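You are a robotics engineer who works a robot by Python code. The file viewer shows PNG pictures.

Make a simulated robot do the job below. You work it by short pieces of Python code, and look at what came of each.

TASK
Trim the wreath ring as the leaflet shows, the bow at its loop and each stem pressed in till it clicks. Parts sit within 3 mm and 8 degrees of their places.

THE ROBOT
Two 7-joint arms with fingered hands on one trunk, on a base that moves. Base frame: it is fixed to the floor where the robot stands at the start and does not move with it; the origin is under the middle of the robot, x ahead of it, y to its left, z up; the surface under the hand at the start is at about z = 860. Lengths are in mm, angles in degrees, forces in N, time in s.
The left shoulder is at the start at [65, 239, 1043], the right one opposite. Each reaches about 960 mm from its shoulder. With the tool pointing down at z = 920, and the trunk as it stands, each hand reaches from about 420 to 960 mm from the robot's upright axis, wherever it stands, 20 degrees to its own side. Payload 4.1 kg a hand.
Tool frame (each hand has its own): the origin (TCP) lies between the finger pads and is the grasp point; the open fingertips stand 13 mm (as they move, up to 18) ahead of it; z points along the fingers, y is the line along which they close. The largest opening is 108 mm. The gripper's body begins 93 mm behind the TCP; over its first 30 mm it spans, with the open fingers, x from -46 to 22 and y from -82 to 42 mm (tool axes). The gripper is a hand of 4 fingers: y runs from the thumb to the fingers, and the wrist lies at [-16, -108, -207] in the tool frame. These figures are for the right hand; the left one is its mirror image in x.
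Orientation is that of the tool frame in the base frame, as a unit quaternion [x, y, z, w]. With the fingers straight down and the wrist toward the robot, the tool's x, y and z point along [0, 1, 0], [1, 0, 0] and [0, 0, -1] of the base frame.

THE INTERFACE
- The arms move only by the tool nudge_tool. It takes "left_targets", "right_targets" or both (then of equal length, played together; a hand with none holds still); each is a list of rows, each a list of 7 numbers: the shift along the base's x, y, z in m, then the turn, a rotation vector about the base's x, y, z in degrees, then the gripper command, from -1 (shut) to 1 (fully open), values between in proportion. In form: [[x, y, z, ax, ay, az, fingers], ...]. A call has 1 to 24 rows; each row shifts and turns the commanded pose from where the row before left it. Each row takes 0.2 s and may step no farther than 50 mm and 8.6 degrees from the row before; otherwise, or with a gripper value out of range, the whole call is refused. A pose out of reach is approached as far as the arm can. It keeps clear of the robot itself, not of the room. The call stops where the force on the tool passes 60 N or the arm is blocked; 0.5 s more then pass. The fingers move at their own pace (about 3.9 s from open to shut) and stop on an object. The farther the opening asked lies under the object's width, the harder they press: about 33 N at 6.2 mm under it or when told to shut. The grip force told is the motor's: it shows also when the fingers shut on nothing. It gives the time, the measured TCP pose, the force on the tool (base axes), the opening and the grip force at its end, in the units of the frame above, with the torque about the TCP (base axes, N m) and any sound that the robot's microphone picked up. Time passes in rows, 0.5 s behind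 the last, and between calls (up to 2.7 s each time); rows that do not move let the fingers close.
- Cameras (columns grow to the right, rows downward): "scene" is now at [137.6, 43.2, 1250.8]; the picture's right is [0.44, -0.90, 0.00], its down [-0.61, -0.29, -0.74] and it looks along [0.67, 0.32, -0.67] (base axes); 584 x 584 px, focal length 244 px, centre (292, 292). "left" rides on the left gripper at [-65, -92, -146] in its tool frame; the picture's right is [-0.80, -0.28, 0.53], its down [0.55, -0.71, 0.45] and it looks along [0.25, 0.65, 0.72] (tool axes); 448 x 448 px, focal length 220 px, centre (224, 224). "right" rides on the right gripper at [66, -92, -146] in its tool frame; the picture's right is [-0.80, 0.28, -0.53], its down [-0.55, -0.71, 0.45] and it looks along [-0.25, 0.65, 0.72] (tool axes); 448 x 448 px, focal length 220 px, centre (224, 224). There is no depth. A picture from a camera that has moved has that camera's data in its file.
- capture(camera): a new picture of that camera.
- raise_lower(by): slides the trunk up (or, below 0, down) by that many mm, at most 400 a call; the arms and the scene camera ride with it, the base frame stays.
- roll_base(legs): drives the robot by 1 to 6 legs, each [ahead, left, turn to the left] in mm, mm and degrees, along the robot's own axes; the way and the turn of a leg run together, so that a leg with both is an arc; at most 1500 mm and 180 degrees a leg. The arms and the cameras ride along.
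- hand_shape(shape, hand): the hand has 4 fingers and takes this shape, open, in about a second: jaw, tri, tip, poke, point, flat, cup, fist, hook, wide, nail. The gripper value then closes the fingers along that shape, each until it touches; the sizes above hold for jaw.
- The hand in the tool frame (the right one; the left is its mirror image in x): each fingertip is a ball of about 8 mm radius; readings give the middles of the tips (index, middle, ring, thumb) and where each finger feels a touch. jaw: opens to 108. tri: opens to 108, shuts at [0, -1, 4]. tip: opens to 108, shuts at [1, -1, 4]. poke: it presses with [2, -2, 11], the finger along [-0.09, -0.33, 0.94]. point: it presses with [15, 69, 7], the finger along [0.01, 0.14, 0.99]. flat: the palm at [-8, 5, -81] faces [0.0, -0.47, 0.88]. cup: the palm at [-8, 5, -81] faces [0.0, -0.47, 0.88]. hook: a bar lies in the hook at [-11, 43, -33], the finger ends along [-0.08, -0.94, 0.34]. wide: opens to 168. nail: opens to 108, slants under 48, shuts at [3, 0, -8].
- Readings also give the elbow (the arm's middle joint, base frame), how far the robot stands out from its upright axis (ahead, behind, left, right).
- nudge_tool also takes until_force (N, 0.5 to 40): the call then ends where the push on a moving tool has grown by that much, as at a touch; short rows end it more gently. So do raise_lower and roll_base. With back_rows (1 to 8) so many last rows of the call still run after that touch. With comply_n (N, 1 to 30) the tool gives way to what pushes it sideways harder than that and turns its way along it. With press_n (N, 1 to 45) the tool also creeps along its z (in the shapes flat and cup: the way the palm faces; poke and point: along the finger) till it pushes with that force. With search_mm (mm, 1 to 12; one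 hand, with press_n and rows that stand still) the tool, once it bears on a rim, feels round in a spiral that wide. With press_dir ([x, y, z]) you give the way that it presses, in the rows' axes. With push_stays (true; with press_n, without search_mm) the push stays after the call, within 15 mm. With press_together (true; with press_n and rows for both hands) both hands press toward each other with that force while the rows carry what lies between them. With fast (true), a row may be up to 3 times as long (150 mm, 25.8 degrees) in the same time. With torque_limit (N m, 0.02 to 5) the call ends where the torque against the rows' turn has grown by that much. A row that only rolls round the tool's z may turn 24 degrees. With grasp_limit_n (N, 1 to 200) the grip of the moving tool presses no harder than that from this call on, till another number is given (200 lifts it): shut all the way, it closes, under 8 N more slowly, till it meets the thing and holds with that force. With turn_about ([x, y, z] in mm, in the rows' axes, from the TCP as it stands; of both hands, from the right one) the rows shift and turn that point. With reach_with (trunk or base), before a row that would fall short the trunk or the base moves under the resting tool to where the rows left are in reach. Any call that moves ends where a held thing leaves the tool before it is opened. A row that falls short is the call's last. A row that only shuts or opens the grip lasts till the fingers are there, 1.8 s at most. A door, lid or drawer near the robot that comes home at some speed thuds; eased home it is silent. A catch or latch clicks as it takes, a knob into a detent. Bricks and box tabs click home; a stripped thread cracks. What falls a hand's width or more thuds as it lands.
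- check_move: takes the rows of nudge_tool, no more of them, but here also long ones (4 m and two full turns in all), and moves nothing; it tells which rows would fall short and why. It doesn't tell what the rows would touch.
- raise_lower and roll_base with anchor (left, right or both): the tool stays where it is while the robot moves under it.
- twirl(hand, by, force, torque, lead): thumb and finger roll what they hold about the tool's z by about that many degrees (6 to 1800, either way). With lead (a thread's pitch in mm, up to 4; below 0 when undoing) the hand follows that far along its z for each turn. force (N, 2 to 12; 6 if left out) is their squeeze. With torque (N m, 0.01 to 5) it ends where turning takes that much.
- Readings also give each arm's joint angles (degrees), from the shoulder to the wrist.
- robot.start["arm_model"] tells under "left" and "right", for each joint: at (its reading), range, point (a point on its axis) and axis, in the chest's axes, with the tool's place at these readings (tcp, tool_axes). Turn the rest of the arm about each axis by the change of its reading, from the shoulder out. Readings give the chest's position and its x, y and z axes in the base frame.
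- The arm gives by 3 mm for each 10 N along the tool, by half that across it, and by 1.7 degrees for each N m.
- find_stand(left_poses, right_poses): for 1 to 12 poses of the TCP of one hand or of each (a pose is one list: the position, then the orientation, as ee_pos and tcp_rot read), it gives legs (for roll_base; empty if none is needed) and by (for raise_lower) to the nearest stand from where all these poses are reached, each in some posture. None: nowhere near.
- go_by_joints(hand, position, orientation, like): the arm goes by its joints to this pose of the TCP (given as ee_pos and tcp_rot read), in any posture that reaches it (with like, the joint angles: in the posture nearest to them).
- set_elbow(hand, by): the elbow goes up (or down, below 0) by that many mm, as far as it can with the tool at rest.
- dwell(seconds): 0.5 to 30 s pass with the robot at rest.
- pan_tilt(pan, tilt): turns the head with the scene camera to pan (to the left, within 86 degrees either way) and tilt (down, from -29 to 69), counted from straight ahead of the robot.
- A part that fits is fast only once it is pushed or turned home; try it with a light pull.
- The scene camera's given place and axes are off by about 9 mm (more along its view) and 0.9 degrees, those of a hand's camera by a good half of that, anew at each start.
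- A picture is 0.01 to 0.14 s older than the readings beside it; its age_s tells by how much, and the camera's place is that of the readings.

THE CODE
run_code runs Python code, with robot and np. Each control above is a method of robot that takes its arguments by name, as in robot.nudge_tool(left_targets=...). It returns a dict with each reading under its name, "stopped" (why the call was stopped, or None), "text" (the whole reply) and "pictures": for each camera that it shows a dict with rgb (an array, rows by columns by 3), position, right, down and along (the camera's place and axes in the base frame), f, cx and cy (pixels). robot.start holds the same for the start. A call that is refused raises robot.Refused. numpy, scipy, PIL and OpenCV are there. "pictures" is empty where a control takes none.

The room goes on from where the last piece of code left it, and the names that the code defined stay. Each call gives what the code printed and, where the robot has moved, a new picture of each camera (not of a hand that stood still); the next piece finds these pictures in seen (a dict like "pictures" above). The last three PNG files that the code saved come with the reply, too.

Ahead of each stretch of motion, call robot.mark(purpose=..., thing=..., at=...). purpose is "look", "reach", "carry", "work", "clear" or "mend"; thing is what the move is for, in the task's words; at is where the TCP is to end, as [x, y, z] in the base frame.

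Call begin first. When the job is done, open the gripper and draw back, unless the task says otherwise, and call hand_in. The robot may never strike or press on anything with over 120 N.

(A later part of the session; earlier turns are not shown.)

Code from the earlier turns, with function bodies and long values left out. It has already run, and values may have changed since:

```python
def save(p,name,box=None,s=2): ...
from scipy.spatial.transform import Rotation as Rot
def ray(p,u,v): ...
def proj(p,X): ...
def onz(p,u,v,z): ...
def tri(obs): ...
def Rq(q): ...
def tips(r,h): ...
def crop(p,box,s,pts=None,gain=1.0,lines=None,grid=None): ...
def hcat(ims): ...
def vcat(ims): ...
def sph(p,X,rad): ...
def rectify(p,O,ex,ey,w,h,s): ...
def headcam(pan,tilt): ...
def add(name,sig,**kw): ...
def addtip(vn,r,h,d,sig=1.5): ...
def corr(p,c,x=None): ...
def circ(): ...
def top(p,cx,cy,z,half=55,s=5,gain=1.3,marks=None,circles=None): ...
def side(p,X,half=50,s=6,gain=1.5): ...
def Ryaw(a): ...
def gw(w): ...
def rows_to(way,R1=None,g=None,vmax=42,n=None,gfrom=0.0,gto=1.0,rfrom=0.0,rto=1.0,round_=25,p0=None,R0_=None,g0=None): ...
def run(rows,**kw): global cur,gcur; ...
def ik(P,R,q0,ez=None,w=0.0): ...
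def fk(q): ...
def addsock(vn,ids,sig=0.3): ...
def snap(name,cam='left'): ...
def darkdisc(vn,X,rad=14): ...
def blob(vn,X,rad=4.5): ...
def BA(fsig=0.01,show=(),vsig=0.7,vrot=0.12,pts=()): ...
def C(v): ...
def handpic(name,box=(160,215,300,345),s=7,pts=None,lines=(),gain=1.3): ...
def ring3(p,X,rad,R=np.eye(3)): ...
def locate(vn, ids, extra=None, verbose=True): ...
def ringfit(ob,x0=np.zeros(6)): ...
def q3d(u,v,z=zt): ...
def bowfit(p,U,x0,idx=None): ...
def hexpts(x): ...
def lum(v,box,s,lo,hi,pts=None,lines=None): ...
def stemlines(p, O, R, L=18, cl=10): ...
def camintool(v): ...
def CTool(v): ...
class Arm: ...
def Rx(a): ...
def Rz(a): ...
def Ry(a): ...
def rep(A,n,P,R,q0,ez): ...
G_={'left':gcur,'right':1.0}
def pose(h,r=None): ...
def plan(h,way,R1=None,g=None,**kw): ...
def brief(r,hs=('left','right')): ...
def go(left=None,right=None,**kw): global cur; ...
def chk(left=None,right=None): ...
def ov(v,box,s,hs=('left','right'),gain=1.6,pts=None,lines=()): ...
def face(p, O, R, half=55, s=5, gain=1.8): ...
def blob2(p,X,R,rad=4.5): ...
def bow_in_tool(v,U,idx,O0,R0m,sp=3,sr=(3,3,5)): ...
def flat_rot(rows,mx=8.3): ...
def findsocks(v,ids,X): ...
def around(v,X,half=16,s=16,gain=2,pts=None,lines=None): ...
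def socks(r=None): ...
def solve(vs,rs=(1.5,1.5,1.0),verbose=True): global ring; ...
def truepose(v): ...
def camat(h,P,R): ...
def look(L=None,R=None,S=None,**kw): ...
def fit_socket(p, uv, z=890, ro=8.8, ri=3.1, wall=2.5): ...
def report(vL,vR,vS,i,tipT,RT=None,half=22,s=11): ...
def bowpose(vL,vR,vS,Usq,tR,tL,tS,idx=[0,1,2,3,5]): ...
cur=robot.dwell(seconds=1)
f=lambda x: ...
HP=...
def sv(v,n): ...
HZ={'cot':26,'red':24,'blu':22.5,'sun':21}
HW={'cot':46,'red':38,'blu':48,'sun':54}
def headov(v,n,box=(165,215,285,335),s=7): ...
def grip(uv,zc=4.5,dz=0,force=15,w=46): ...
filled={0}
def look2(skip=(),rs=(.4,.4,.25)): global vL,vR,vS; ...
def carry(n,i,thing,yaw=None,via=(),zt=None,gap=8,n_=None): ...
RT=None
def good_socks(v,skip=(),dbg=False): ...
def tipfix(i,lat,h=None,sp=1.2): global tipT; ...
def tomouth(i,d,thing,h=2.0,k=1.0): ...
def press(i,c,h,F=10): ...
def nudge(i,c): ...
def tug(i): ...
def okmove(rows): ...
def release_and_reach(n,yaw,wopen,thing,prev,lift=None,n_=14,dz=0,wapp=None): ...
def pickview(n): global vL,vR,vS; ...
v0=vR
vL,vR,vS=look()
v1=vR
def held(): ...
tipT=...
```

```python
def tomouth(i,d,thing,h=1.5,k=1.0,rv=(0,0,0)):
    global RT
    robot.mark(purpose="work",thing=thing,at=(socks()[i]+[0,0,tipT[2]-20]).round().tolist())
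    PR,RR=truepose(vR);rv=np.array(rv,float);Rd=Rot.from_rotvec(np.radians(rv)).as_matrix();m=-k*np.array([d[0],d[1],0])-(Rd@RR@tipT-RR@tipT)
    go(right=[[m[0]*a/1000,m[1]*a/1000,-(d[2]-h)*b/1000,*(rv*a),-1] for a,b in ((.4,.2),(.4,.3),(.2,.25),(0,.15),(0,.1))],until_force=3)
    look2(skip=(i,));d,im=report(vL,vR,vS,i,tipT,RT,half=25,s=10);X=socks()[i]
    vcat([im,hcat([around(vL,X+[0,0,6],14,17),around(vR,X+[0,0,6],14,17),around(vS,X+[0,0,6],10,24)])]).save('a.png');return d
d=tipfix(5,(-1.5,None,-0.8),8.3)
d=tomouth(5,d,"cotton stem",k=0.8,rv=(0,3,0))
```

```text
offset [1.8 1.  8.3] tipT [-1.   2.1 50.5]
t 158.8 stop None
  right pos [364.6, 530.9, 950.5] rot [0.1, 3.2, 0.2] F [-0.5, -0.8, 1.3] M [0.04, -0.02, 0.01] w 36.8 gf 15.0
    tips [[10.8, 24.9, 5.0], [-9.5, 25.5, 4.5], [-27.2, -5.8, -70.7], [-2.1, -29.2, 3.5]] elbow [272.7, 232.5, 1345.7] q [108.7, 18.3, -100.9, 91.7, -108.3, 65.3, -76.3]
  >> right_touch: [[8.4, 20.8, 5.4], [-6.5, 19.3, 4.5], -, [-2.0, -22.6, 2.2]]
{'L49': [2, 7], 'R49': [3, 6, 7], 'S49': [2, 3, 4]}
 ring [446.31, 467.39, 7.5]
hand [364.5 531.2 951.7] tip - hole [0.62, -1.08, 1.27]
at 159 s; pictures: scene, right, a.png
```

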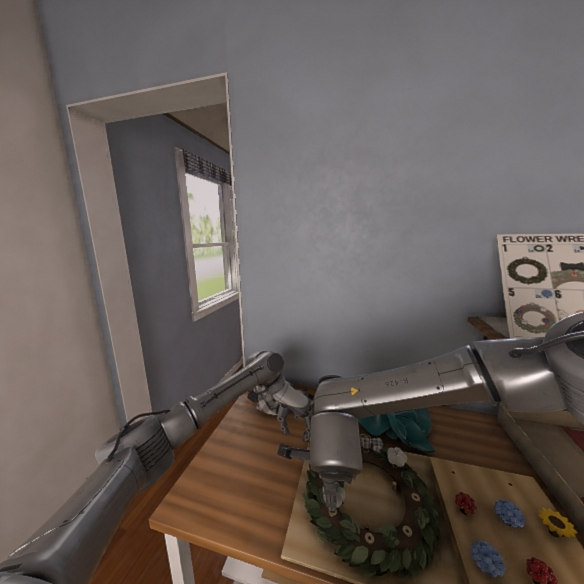

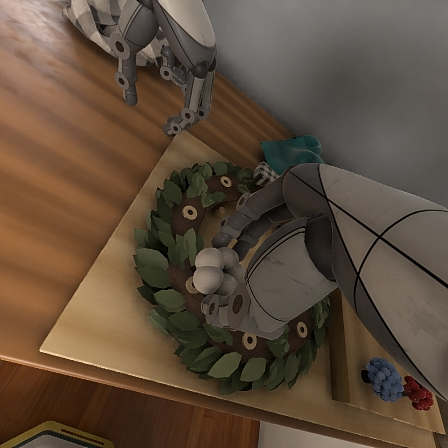

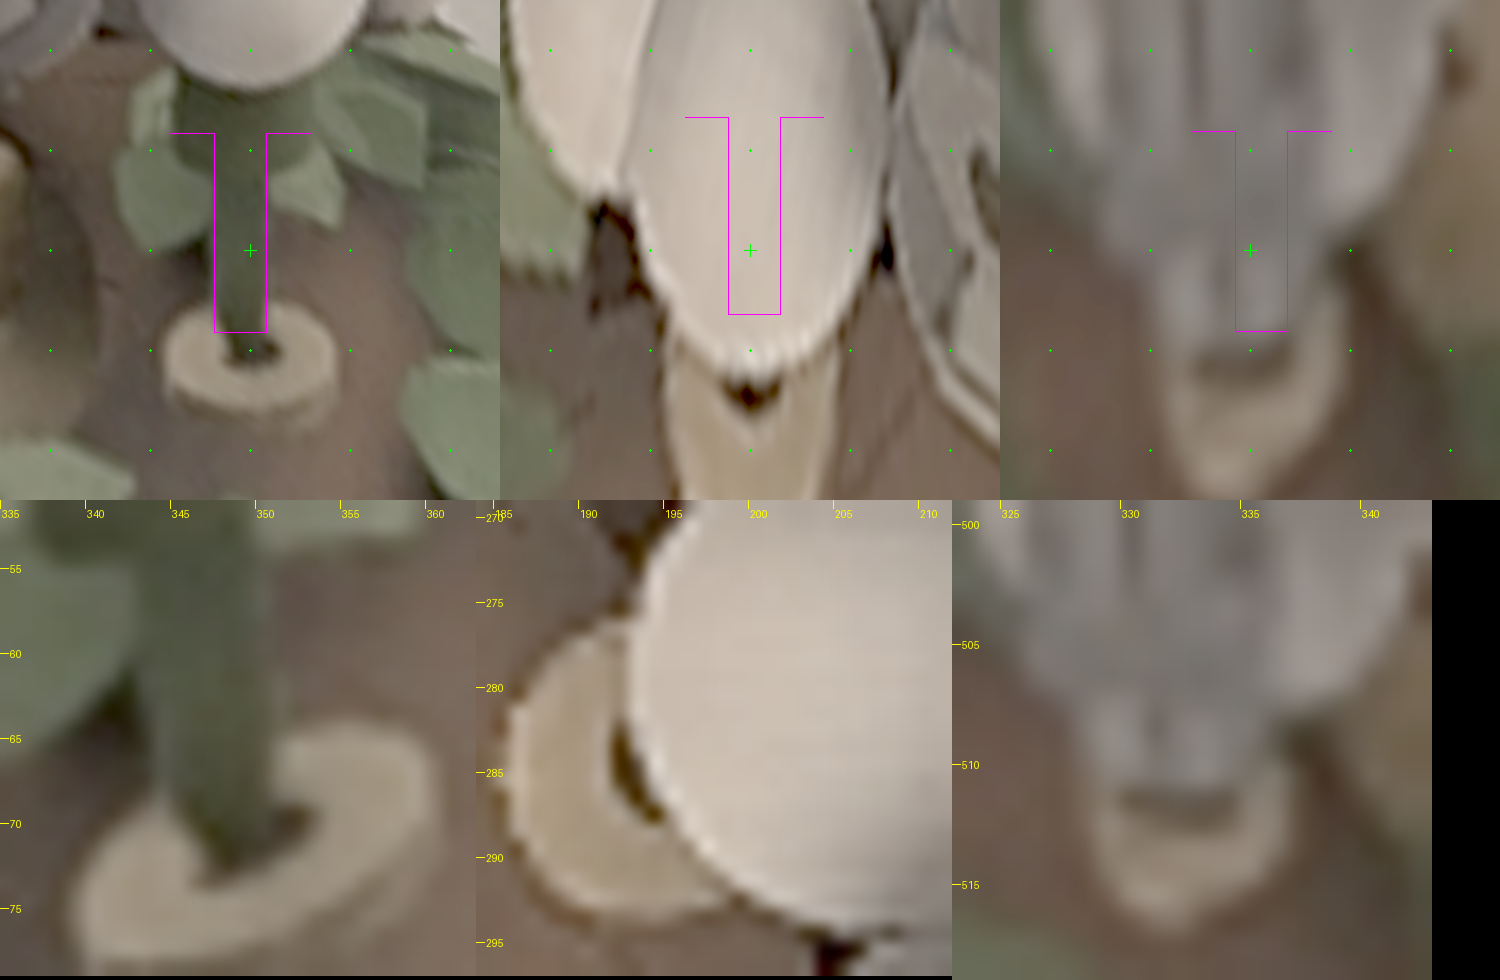

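```python
ok=press(5,(-0.7,0.5),1.0)
```

```text
t 160.5 stop None
  right pos [365.6, 532.9, 943.3] rot [0.1, 3.2, 0.2] F [-0.4, 0.3, -0.5] M [0.01, -0.02, -0.02] w 36.6 gf 14.6
    tips [[10.8, 24.9, 5.0], [-9.5, 25.5, 4.5], [-27.2, -5.8, -70.7], [-2.1, -29.2, 3.5]] elbow [268.8, 237.7, 1339.2] q [108.2, 17.6, -101.2, 91.4, -108.9, 65.1, -75.8]
  >> right_touch: [[7.3, 20.9, 5.1], [-7.4, 20.3, 3.5], -, [-2.3, -22.5, 2.1]]
t 163.4 stop None
  right pos [365.4, 531.1, 929.3] rot [0.0, 3.1, 0.0] F [0.7, -0.3, 8.8] M [0.02, 0.04, -0.08] w 37.5 gf 14.4
    tips [[9.8, 24.4, 3.8], [-9.3, 24.0, 4.6], [-27.2, -5.8, -70.7], [-2.1, -29.2, 3.5]] elbow [271.0, 239.1, 1332.7] q [106.9, 16.8, -101.9, 90.8, -110.4, 64.7, -74.8]
  >> right_touch: [[8.0, 20.7, 5.4], [-5.4, 19.7, 3.7], -, [-3.1, -23.7, 1.7]]
  >> heard: snap
{'L50': [2, 7], 'R50': [3, 6, 7], 'S50': [2, 3, 4]}
 ring [446.26, 467.33, 7.49]
hand [364.2 531.9 930.4] tip - hole [0.36, -0.26, -20.1]
at 163 s; pictures: scene, right, a.png
```

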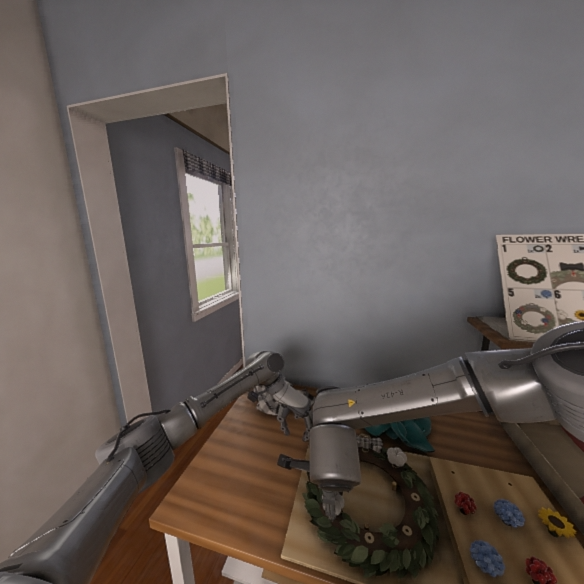

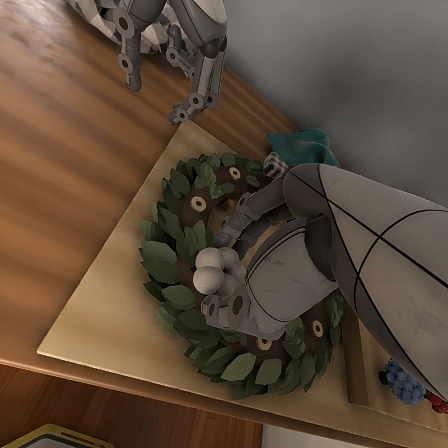

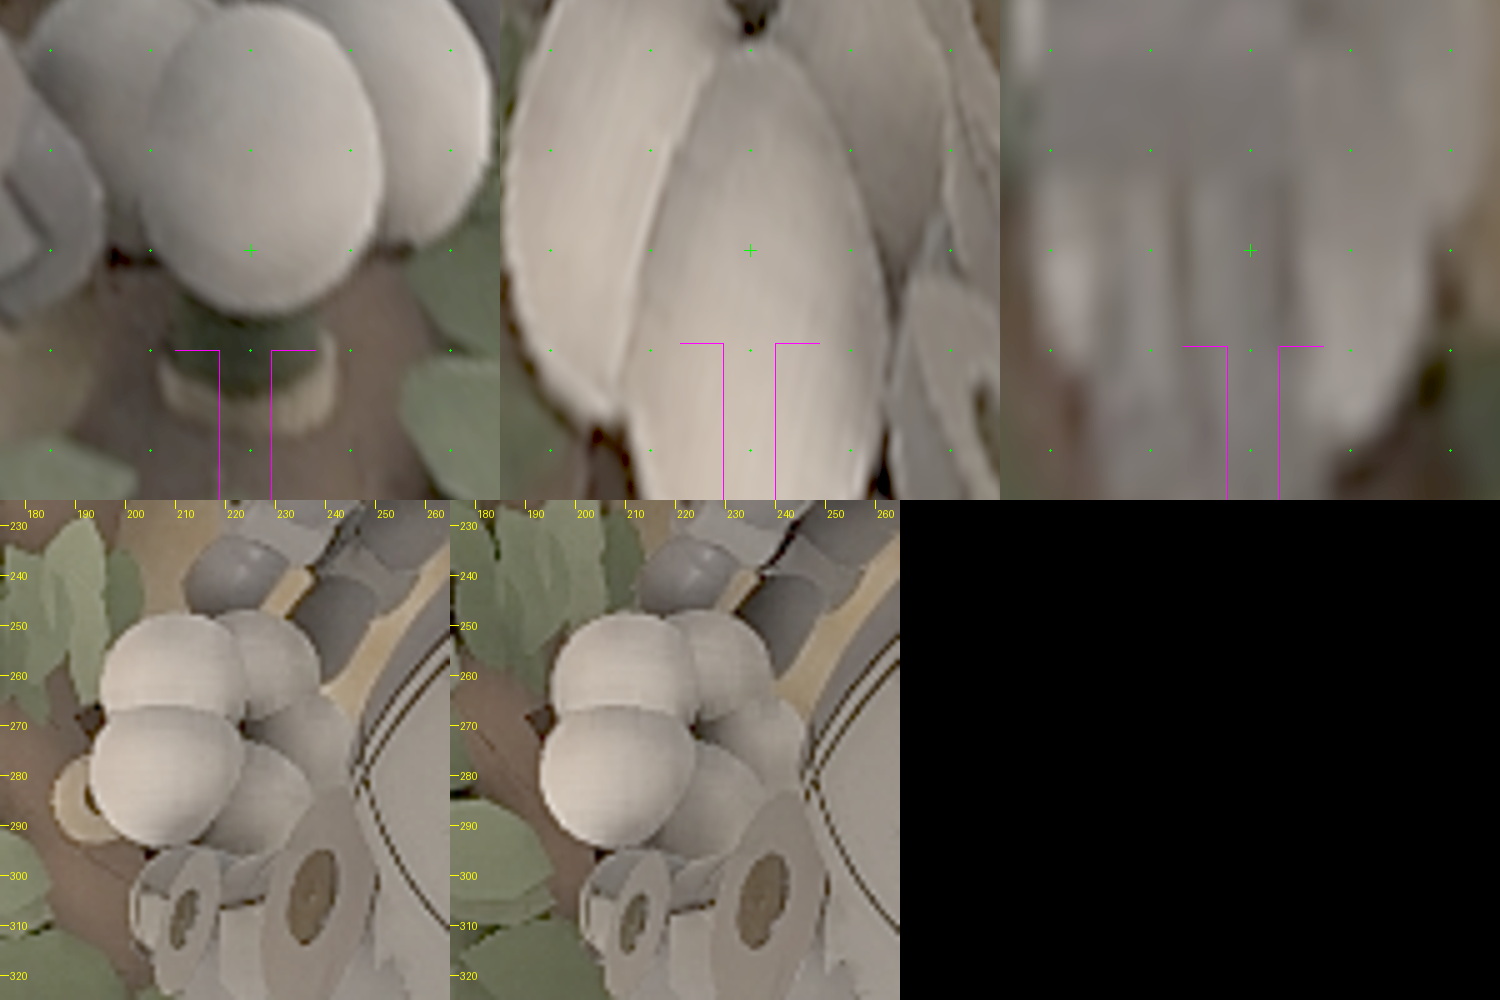

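```python
if tug(5):
    release_and_reach('redA',-10,58,"berry stem","cotton stem",n_=16);pickview('redA')
```

```text
t 164.9 stop None
  right pos [364.8, 531.5, 930.2] rot [0.1, 3.2, 0.2] F [0.2, -0.3, 1.4] M [0.02, -0.01, 0.0] w 37.3 gf 15.2
    tips [[9.8, 24.4, 3.8], [-9.3, 24.0, 4.6], [-27.2, -5.8, -70.7], [-2.1, -29.2, 3.5]] elbow [271.0, 239.1, 1332.7] q [107.0, 16.9, -101.9, 90.9, -110.2, 64.7, -75.0]
  >> left_mean force: [0.08, -0.29, 0.14]
  >> right_mean force: [-0.21, -0.95, 0.41]
  >> right_touch: [[7.0, 20.4, 5.2], [-6.5, 20.4, 3.9], -, [-2.0, -23.1, 2.4]]
pull 0.41
at 165 s; pictures: scene
```

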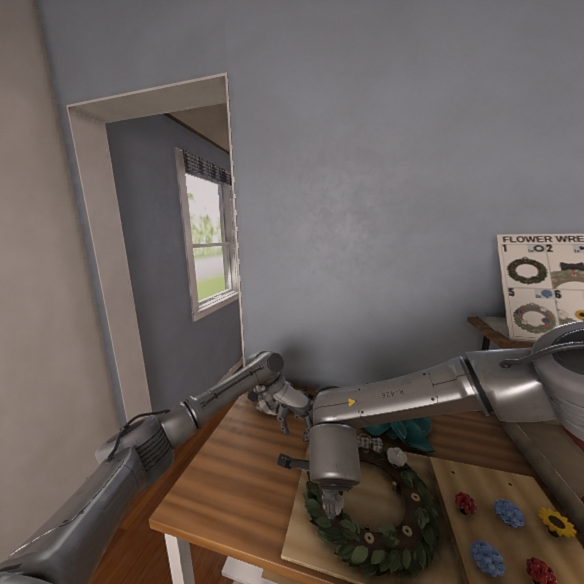

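```python
def tug(i,u=None):
    u=((max(cur['right_force'][2],0)*0.42+2.0) if u is None else u)/2000
    r=go(right=[[0,0,u,0,0,0,-1]]*2+[[0,0,0,0,0,0,-1]]*3);f=r['right_mean force'][2];print('pull',f)
    if f<-0.9: filled.add(i)
    return f<-0.9
if tug(5,1.8):
    release_and_reach('redA',-10,58,"berry stem","cotton stem",n_=16);pickview('redA')
```

```text
t 166.4 stop None
  right pos [364.5, 531.7, 931.3] rot [0.1, 3.2, 0.2] F [0.0, 0.1, -1.5] M [-0.01, 0.0, 0.02] w 37.3 gf 14.8
    tips [[9.8, 24.4, 3.8], [-9.3, 24.0, 4.6], [-27.2, -5.8, -70.7], [-2.1, -29.2, 3.5]] elbow [274.1, 236.9, 1334.2] q [107.2, 17.0, -101.8, 91.2, -110.2, 64.7, -74.9]
  >> left_mean force: [0.02, 0.2, -0.02]
  >> right_mean force: [0.24, -0.16, -1.61]
  >> right_touch: [[8.3, 21.0, 4.8], [-6.5, 20.3, 4.9], -, [-2.0, -23.3, 1.4]]
pull -1.61
t 168.1 stop None
  right pos [363.5, 531.4, 931.0] rot [0.1, 3.2, 0.2] F [-0.2, -0.1, -0.4] M [-0.02, 0.0, -0.04] w 58.1 gf 0.1
    tips [[9.2, 37.2, 3.5], [-8.4, 37.1, 4.5], [-26.7, -8.9, -60.5], [-4.2, -37.2, 3.1]] elbow [270.1, 239.0, 1333.4] q [107.1, 16.9, -101.8, 91.0, -110.1, 64.8, -74.9]
16 every row is in reach
t 171.8 stop None
  right pos [470.2, 267.1, 922.4] rot [-0.2, 0.3, -10.1] F [0.1, -0.2, 0.7] M [-0.03, 0.0, 0.01] w 54.0 gf 0.0
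    tips [[9.0, 34.9, 4.1], [-9.2, 34.6, 3.7], [-27.3, -6.9, -60.5], [-3.0, -35.3, 3.3]] elbow [247.3, 35.1, 1339.5] q [101.4, 46.8, -111.4, 97.7, -118.2, 54.1, -82.7]
at 172 s; pictures: scene, right, a.png
```

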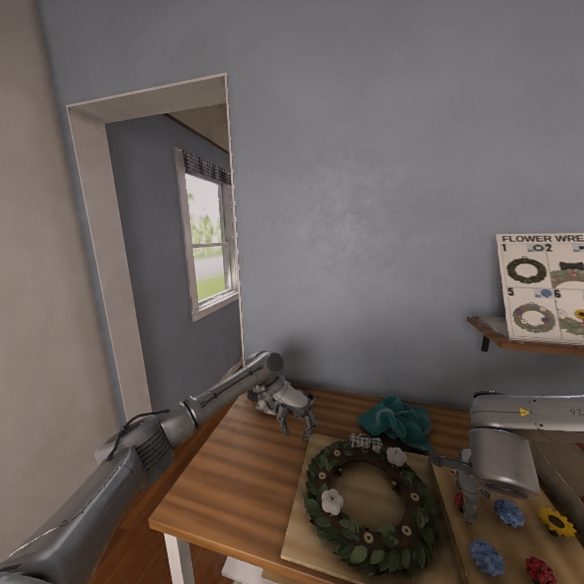

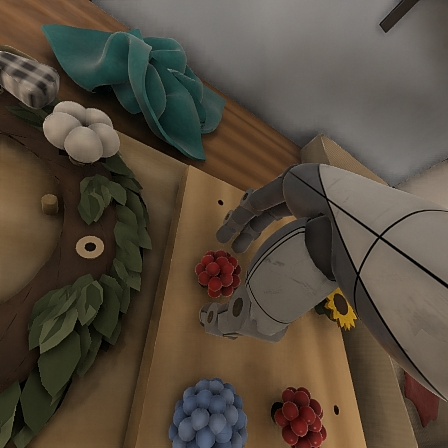

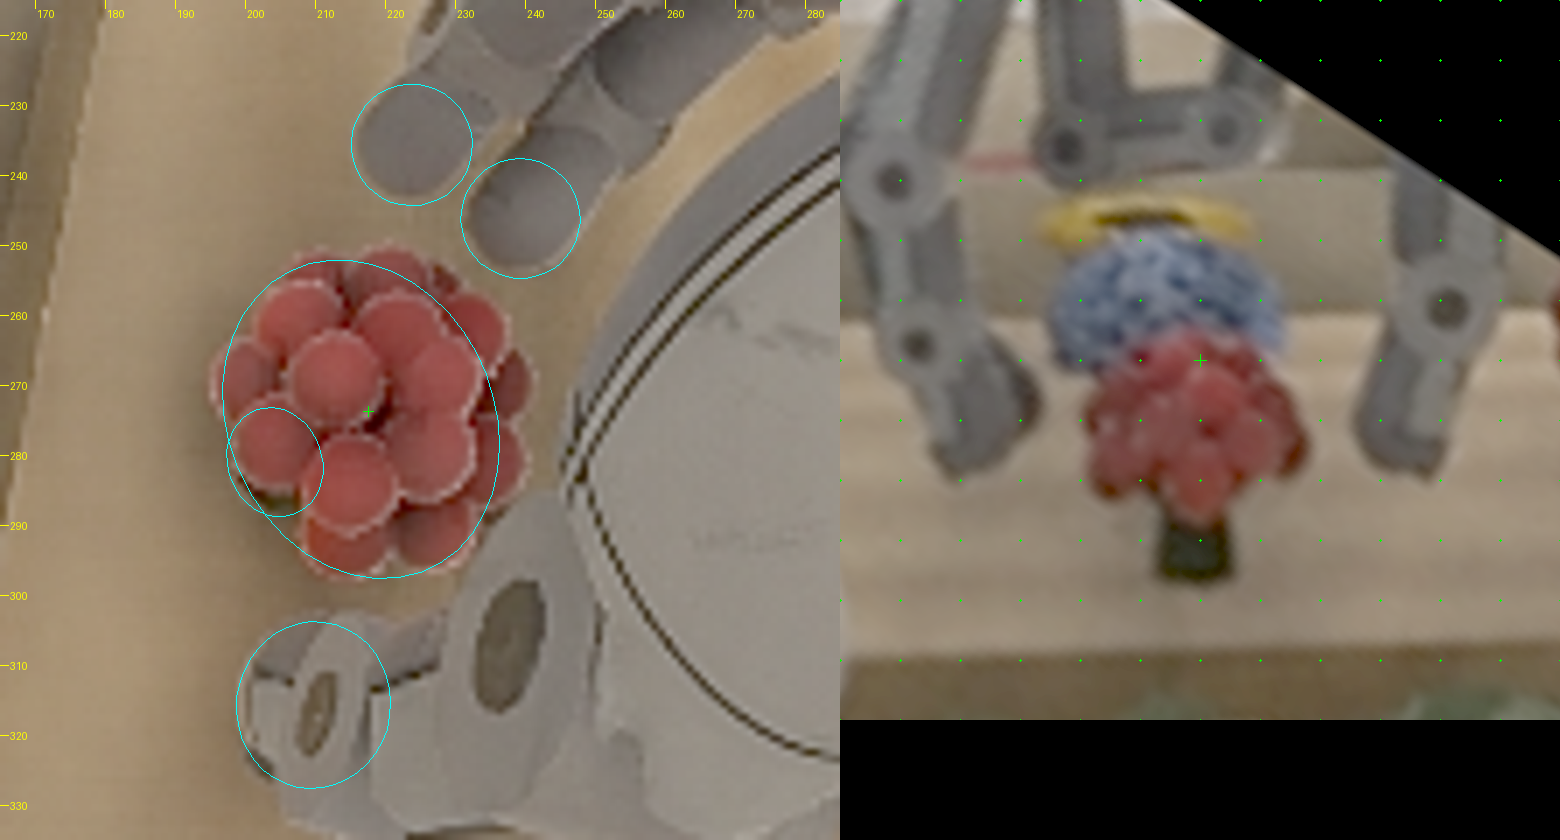

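```python
def pick_carry(n,i,thing,uv,zc,dz,tz,**kw):
    global tipT,vL,vR,vS
    robot.mark(purpose="reach",thing=thing,at=(pose('right')[0]+[0,0,dz]).round().tolist())
    v0=vR;grip(uv,zc=zc,dz=dz);vL,vR,vS=look();v1=vR
    if held():
        tipT=np.array([-0.6,-0.8,tz]);carry(n,i,thing,**kw)
        look2(skip=(i,));d,im=report(vL,vR,vS,i,tipT,RT,half=25,s=10)
        vcat([im,hcat([ov(v,(175,225,265,325),5,hs=(),gain=2) for v in (v0,v1,vR)])]).save('a.png')
    else: hcat([ov(v,(175,225,265,325),7,hs=(),gain=2) for v in (v0,v1)]).save('a.png')
def grip(uv,zc=4.5,dz=0,force=15):
    c=onz(CTool(vR),*uv,zc);print('head in tool',c);PR,RR=pose('right');d=RR@[c[0]+0.5,c[1]+0.9,0];d[2]=dz
    if np.linalg.norm(d)<1.2: d*=0
    d=d/2000;w0=(G_['right']+1)*54
    go(right=([[*d,0,0,0,gw(w0)],[*d,0,0,0,gw(w0-5)]] if np.any(d) else [])+[[0,0,0,0,0,0,-1]]*2,grasp_limit_n=force)
pick_carry('redA',2,"berry stem",(218,274),6,-1.5,47.3)
```

```text
head in tool [-0.  -1.8  6. ]
t 174.1 stop None
  right pos [468.5, 269.2, 921.5] rot [-0.2, 0.3, -10.1] F [0.1, -0.1, -0.1] M [-0.01, -0.03, 0.0] w 32.7 gf 15.1
    tips [[10.2, 22.7, 2.7], [-9.1, 23.1, 3.5], [-26.9, -6.7, -67.9], [-1.7, -23.7, 3.7]] elbow [248.7, 39.1, 1340.2] q [101.3, 46.6, -111.4, 98.1, -118.6, 54.4, -82.1]
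  >> left_mean force: [-0.08, 0.04, 0.28]
  >> right_mean force: [-0.33, 0.07, 0.01]
  >> right_touch: [[7.0, 19.5, 4.1], [-5.6, 19.4, 3.9], -, [-0.5, -18.9, 3.2]]
8 rows: every row is in reach
t 176.2 stop None
  right pos [459.3, 364.0, 955.7] rot [-0.1, 0.4, -10.1] F [-0.5, -0.4, -0.1] M [0.0, -0.04, -0.01] w 32.1 gf 14.5
    tips [[10.2, 22.7, 2.7], [-9.1, 23.1, 3.5], [-27.5, -5.1, -71.5], [-1.7, -23.7, 3.7]] elbow [266.4, 105.2, 1352.8] q [105.7, 36.8, -107.6, 94.3, -112.0, 60.6, -80.1]
  >> right_touch: [[7.1, 19.3, 3.9], [-6.5, 18.6, 3.6], -, [-1.0, -19.1, 2.7]]
{'L53': [3, 7], 'R53': [3, 7], 'S53': [3, 4, 6, 7]}
 ring [446.15, 467.53, 7.44]
hand [459.6 364.2 956.1] tip - hole [-1.27, -0.17, 8.92]
at 176 s; pictures: scene, right, a.png
```

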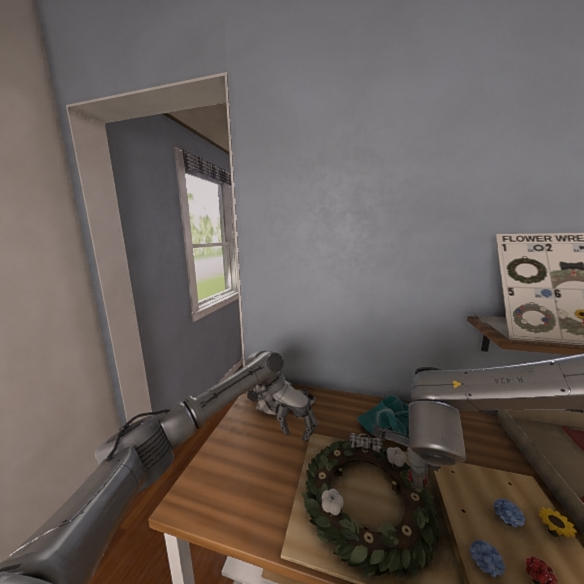

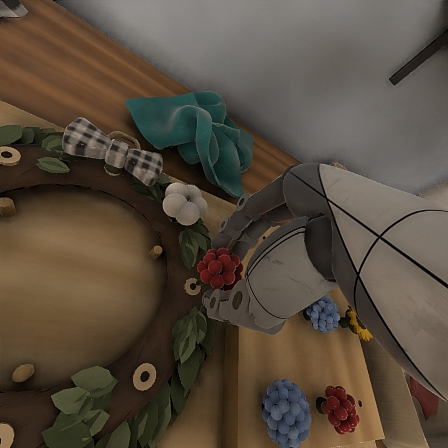

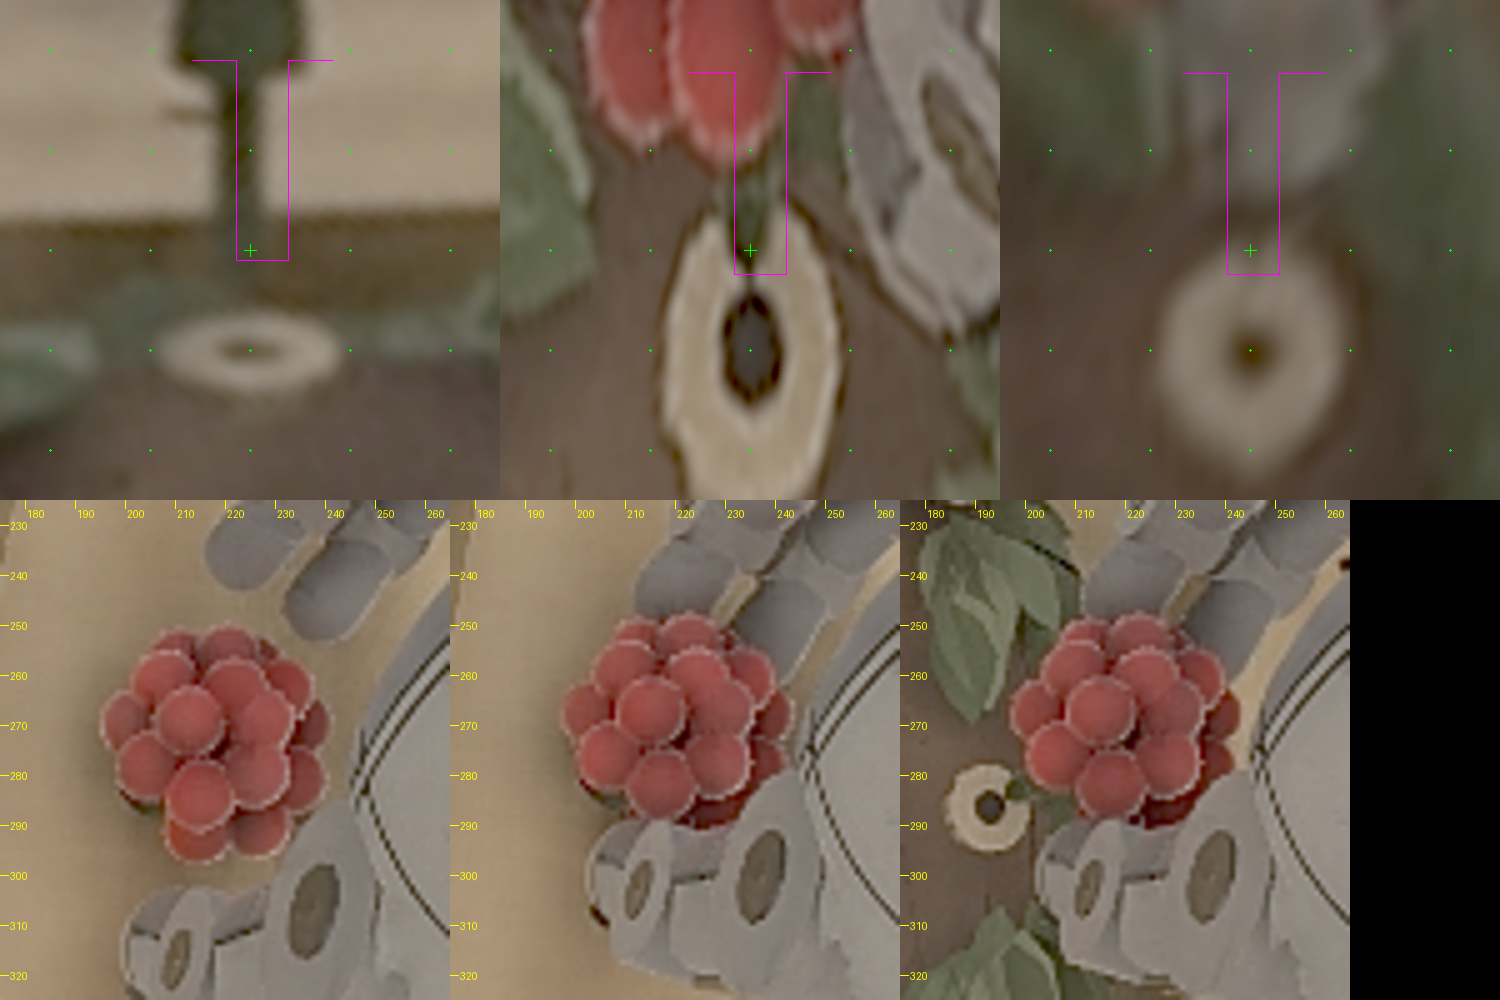

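```python
d=tipfix(2,(-1.2,-0.4,None),8.3,sp=3)
d=tomouth(2,d,"berry stem",k=0.8)
```

```text
offset [ 1.2 -0.7  8.3] tipT [-0.6  1.7 47.9]
t 177.7 stop None
  right pos [456.8, 365.8, 949.0] rot [-0.2, 0.2, -10.1] F [0.7, -0.8, -0.3] M [0.01, 0.0, -0.03] w 32.1 gf 14.9
    tips [[10.2, 22.7, 2.7], [-9.1, 23.1, 3.5], [-27.5, -5.1, -71.5], [-1.7, -23.7, 3.7]] elbow [262.0, 110.4, 1351.7] q [105.2, 36.2, -107.7, 94.4, -112.8, 60.6, -79.2]
  >> right_touch: [[6.5, 19.3, 3.3], [-6.1, 18.5, 3.1], -, [-0.9, -18.8, 3.6]]
{'L54': [3, 7], 'R54': [3, 7], 'S54': [3, 4, 6, 7]}
 ring [446.14, 467.62, 7.46]
hand [458.1 366.  949.3] tip - hole [-0.36, 1.19, 1.49]
at 178 s; pictures: scene, right, a.png
```

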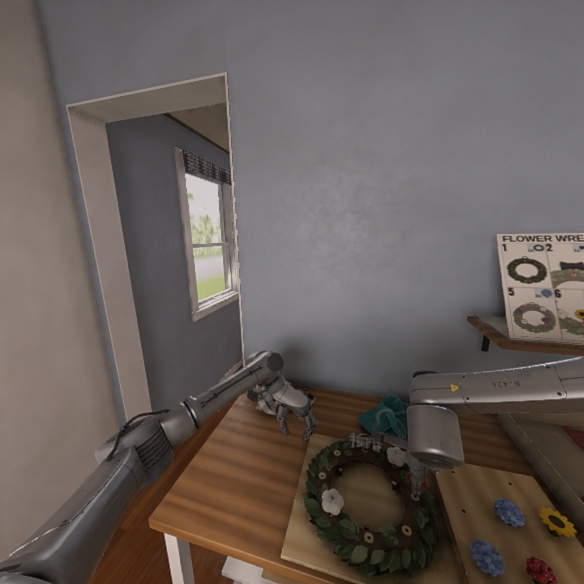

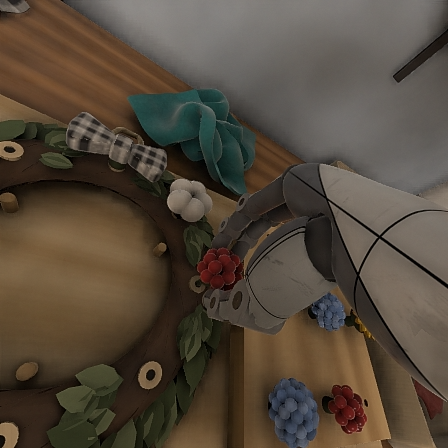

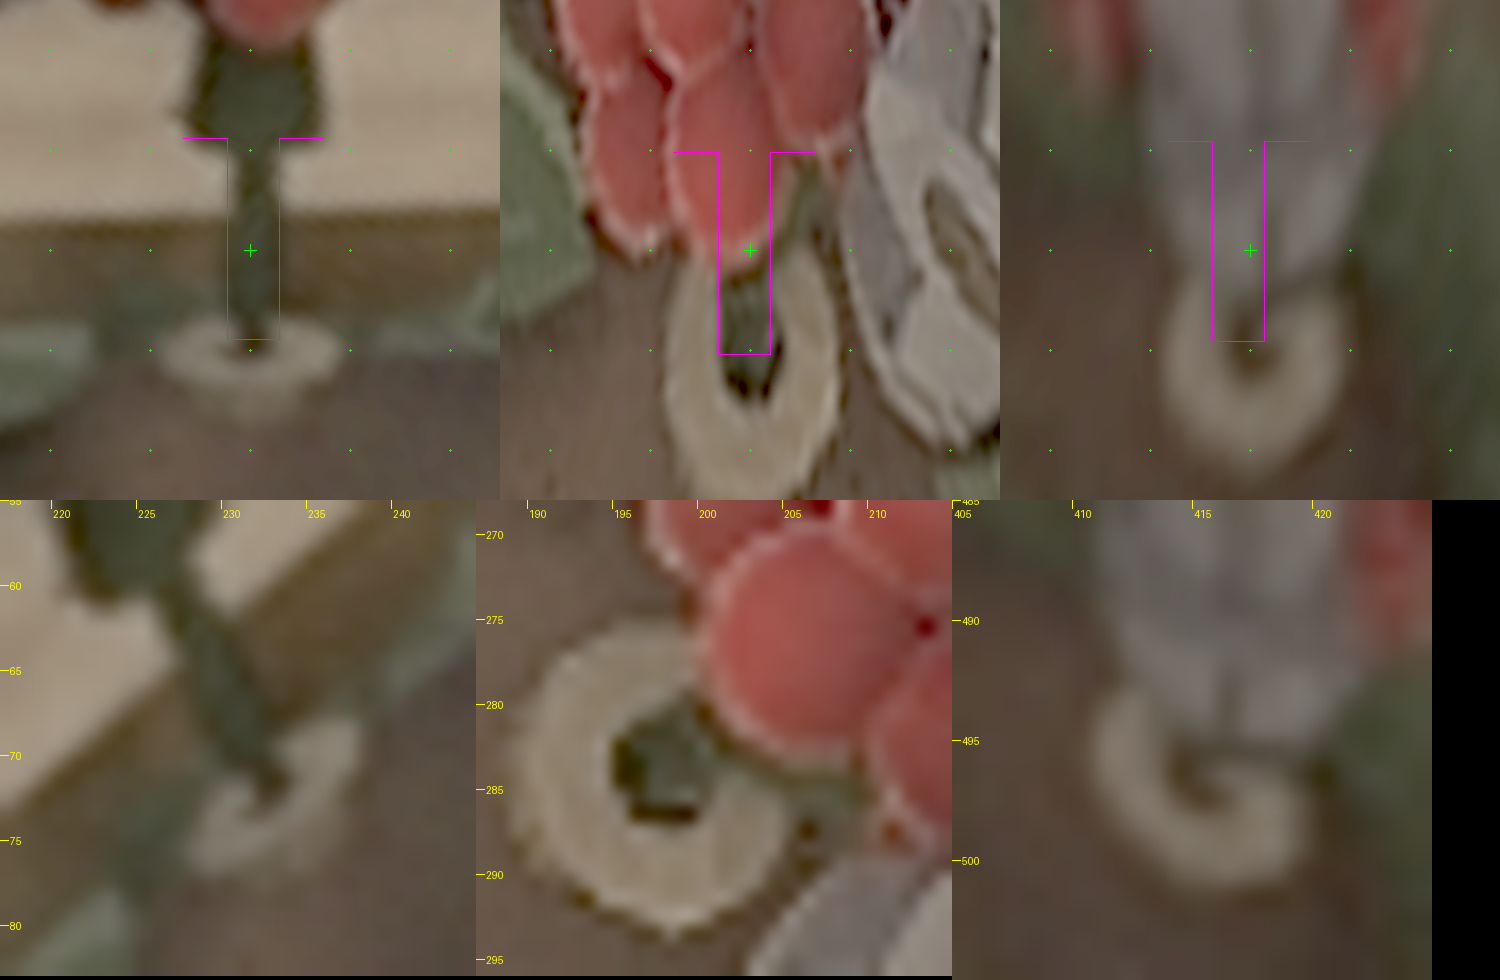

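```python
import inspect
ok=press(2,(0.2,-0.6),1.5);print(ok)
```

```text
t 179.4 stop None
  right pos [459.2, 364.2, 938.5] rot [-0.2, 0.4, -10.0] F [-0.2, -0.2, 0.0] M [0.0, 0.02, -0.02] w 32.1 gf 14.6
    tips [[10.2, 22.7, 2.7], [-9.1, 23.1, 3.5], [-27.5, -5.1, -71.5], [-1.7, -23.7, 3.7]] elbow [268.9, 110.0, 1346.2] q [104.2, 35.8, -108.0, 93.9, -113.8, 60.2, -78.6]
  >> right_touch: [[6.6, 18.9, 4.2], [-6.0, 18.6, 4.1], -, [-0.9, -18.7, 2.4]]
t 182.6 stop stopped in row 12 (right hand): the force on the tool changed by as much as was asked; the commanded pose now lies on the row's line, as far along as the tool got
  right pos [458.4, 364.7, 926.9] rot [-0.2, 0.2, -10.0] F [0.0, -1.9, 1.9] M [-0.04, 0.0, -0.03] w 33.0 gf 14.9
    tips [[10.2, 22.7, 2.7], [-9.1, 23.1, 3.5], [-27.5, -5.1, -71.5], [-1.7, -23.7, 3.7]] elbow [267.4, 113.6, 1336.1] q [103.2, 35.0, -108.2, 93.5, -114.9, 60.0, -77.9]
  >> right_touch: [[6.7, 18.9, 4.3], [-6.8, 18.5, 3.7], -, [-2.4, -19.1, 3.0]]
  >> heard: snap
{'L55': [3, 7], 'R55': [3], 'S55': [3, 4, 6, 7]}
 ring [446.15, 467.69, 7.44]
hand [458.9 364.9 926.9] tip - hole [0.49, -0.06, -20.87]
True
at 183 s; pictures: scene, right, a.png
```

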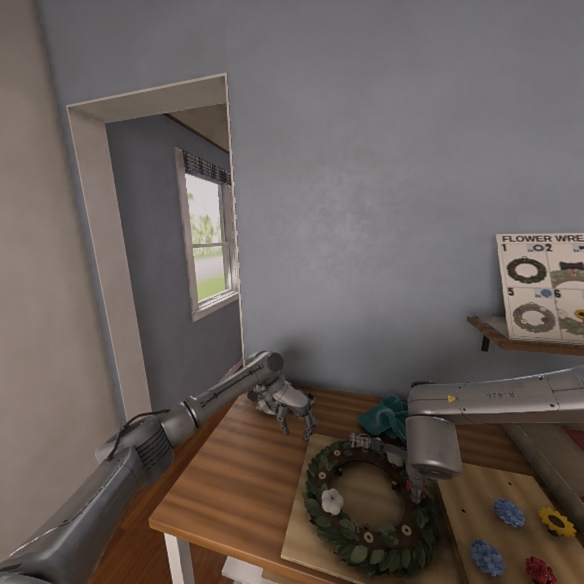

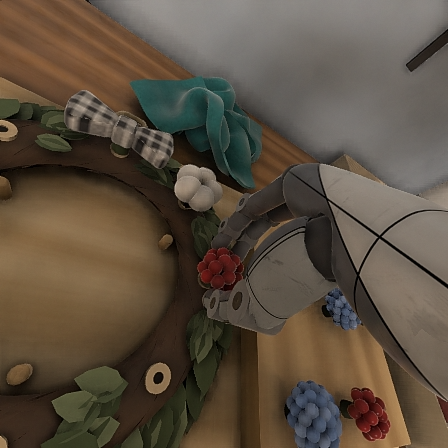

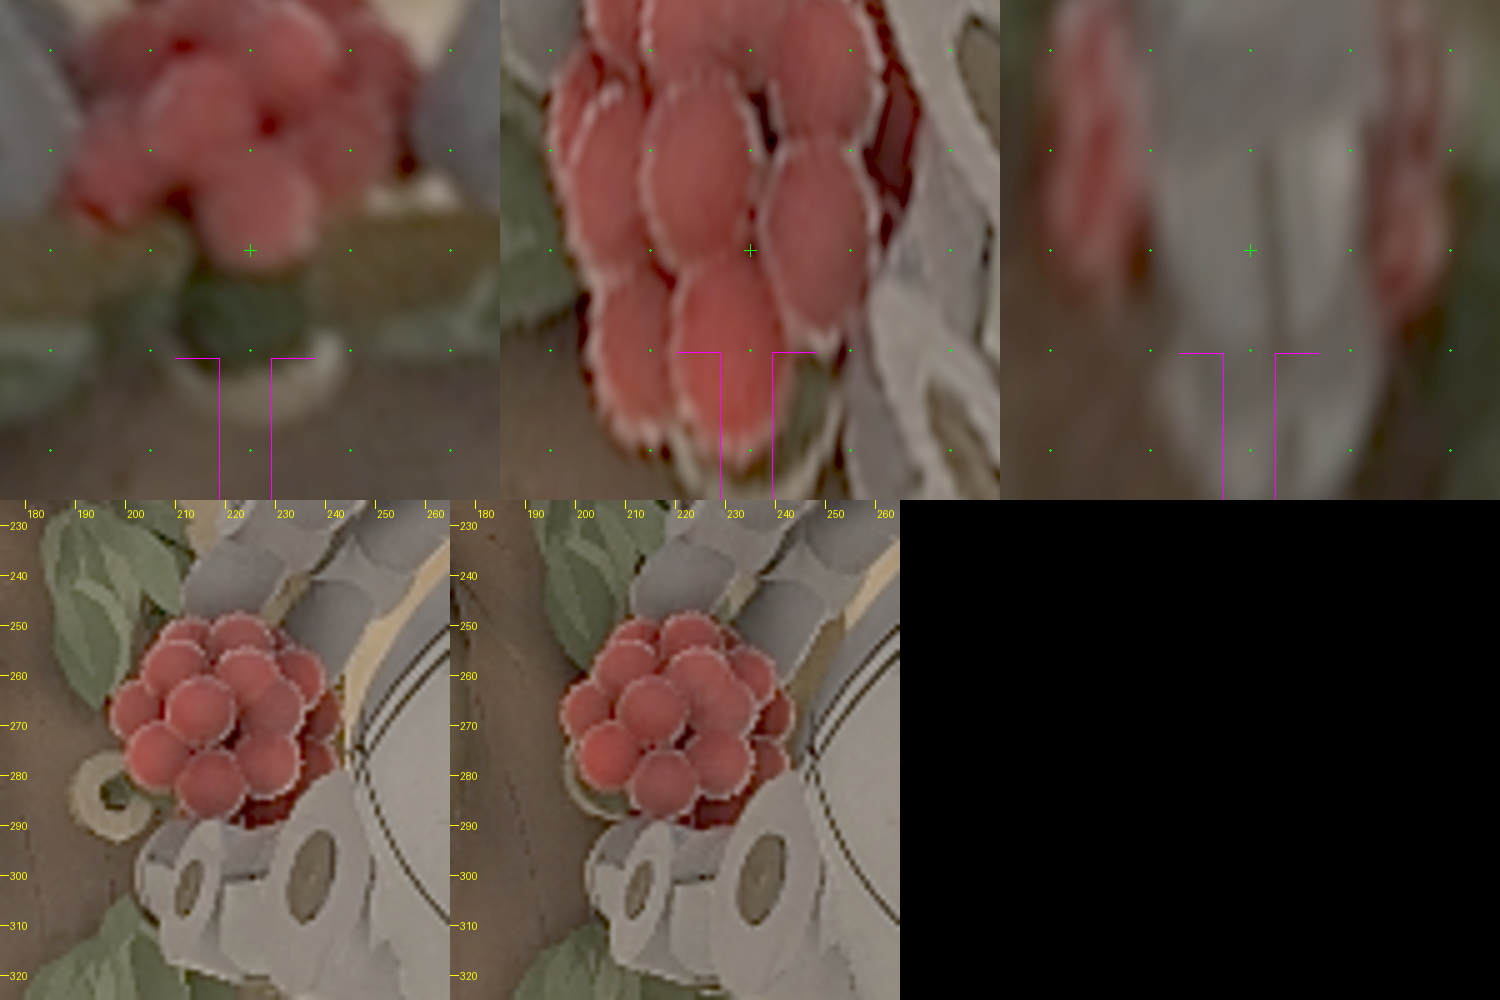

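```python
print(HZ,HW,HP)
if tug(2):
    vL,vR,vS=look()
    release_and_reach('redB',-10,52,'berries','berries',n_=15)
    pickview('redB')
```

```text
{'cot': 26, 'red': 24, 'blu': 22.5, 'sun': 21} {'cot': 46, 'red': 38, 'blu': 48, 'sun': 54} {'cotA': array([565.2, 270.4, 894.3]), 'redA': array([468.7, 269. , 894.3]), 'bluA': array([477.9, 191.5, 894.3]), 'sun': array([487.1, 114. , 894.3]), 'bluB': array([373.3, 257.6, 894.3]), 'redB': array([382.6, 180.1, 894.3]), 'cotB': array([391.8, 102.7, 894.3])}
t 183.7 stop None
  right pos [458.4, 365.0, 926.0] rot [-0.2, 0.5, -10.1] F [0.9, 0.6, -1.9] M [0.02, 0.02, 0.0] w 32.7 gf 15.1
    tips [[10.2, 22.7, 2.7], [-9.1, 23.1, 3.5], [-27.5, -5.1, -71.5], [-0.3, -23.3, 2.8]] elbow [269.7, 112.3, 1336.9] q [103.3, 35.0, -108.2, 93.6, -114.9, 60.0, -77.7]
  >> left_mean force: [-0.02, -0.06, 0.38]
  >> right_mean force: [0.08, -0.38, -1.76]
  >> right_touch: [[7.4, 19.1, 3.6], [-5.6, 18.4, 4.4], -, [-0.8, -19.1, 3.2]]
pull -1.76
t 185.4 stop None
  right pos [458.8, 364.7, 926.0] rot [-0.2, 0.3, -10.1] F [-0.2, 0.2, 0.1] M [0.01, 0.04, 0.0] w 52.1 gf 0.0
    tips [[9.2, 33.0, 4.0], [-8.4, 33.4, 4.2], [-26.6, -6.6, -61.1], [-3.1, -34.9, 2.9]] elbow [269.7, 110.5, 1335.2] q [103.2, 35.0, -108.2, 93.5, -114.9, 60.0, -77.8]
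15 every row is in reach
t 189.5 stop None
  right pos [382.4, 181.4, 921.4] rot [0.2, -0.1, -10.0] F [-0.1, -0.4, -0.2] M [-0.01, -0.02, -0.03] w 52.8 gf 0.0
    tips [[8.8, 34.7, 4.7], [-8.4, 33.4, 4.2], [-27.3, -8.6, -59.7], [-3.1, -34.9, 2.9]] elbow [189.0, -54.3, 1354.6] q [101.2, 62.6, -114.4, 118.3, -129.6, 56.4, -75.4]
at 189 s; pictures: scene, right, a.png
```

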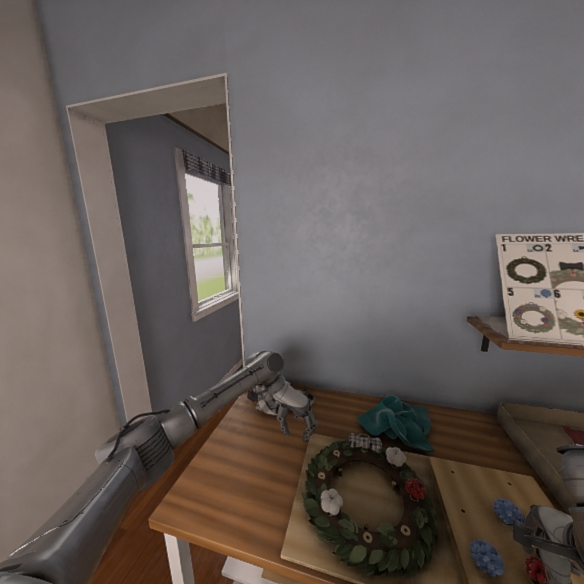

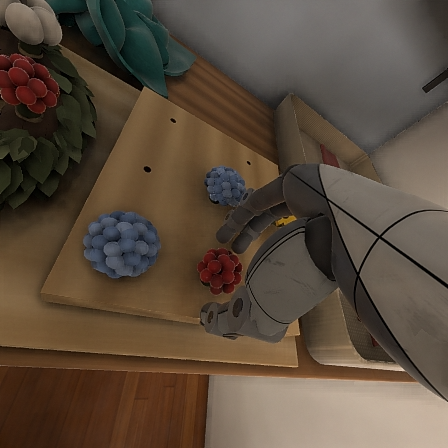

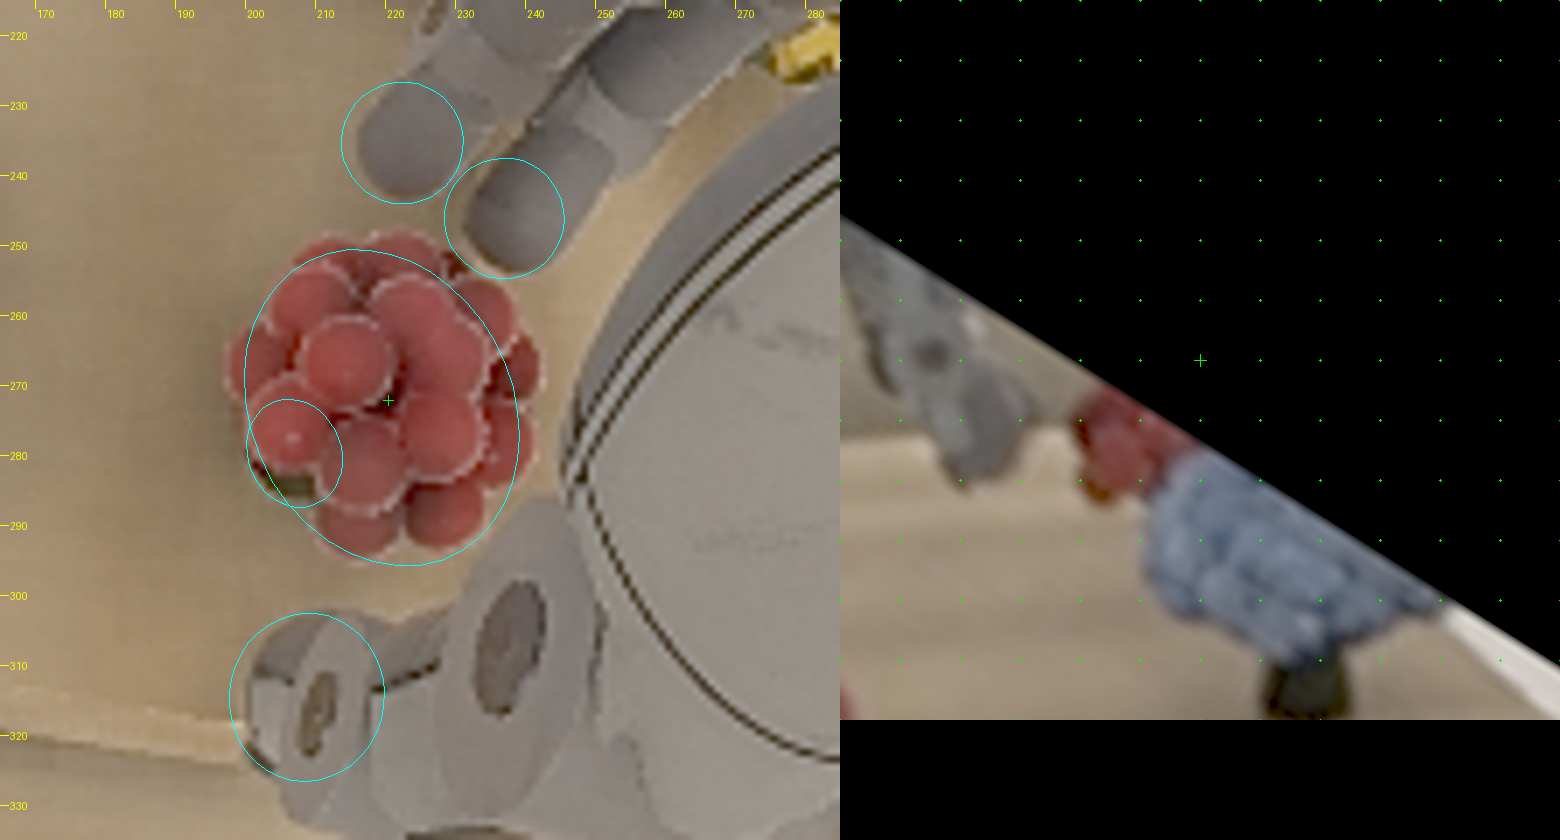

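```python
print(socks())
im=top(C(vL),520,530,918,90,5);im.save('a.png')
print({k:v for k,v in cur.items() if k.startswith('left')})
```

```text
[[550.1 481.3 899.9]
 [529.2 403.8 899.9]
 [459.7 363.8 899.9]
 [382.3 384.6 899.9]
 [342.2 454.1 899.9]
 [363.1 531.6 899.9]
 [432.6 571.6 899.9]
 [510.  550.8 899.9]]
{'left_ee_pos': [532.8, 681.2, 899.7], 'left_tcp_rot': [0.996, 0.087, 0.001, 0.0], 'left_force': [0.0, -0.3, -0.4], 'left_moment': [0.0, 0.0, -0.03], 'left_grip_width': 40.2, 'left_grip_force': 0.1, 'left_shape': 'tri', 'left_fingertips': [[-8.6, 27.2, 4.5], [9.3, 28.1, 3.8], [27.7, -9.1, -59.8], [2.8, -28.3, 2.8]], 'left_joint angles': [52.2, 46.6, -35.4, 75.1, 93.2, -78.3, -53.4], 'left_elbow': [189.9, 863.3, 1089.3]}
at 189 s; pictures: a.png
```

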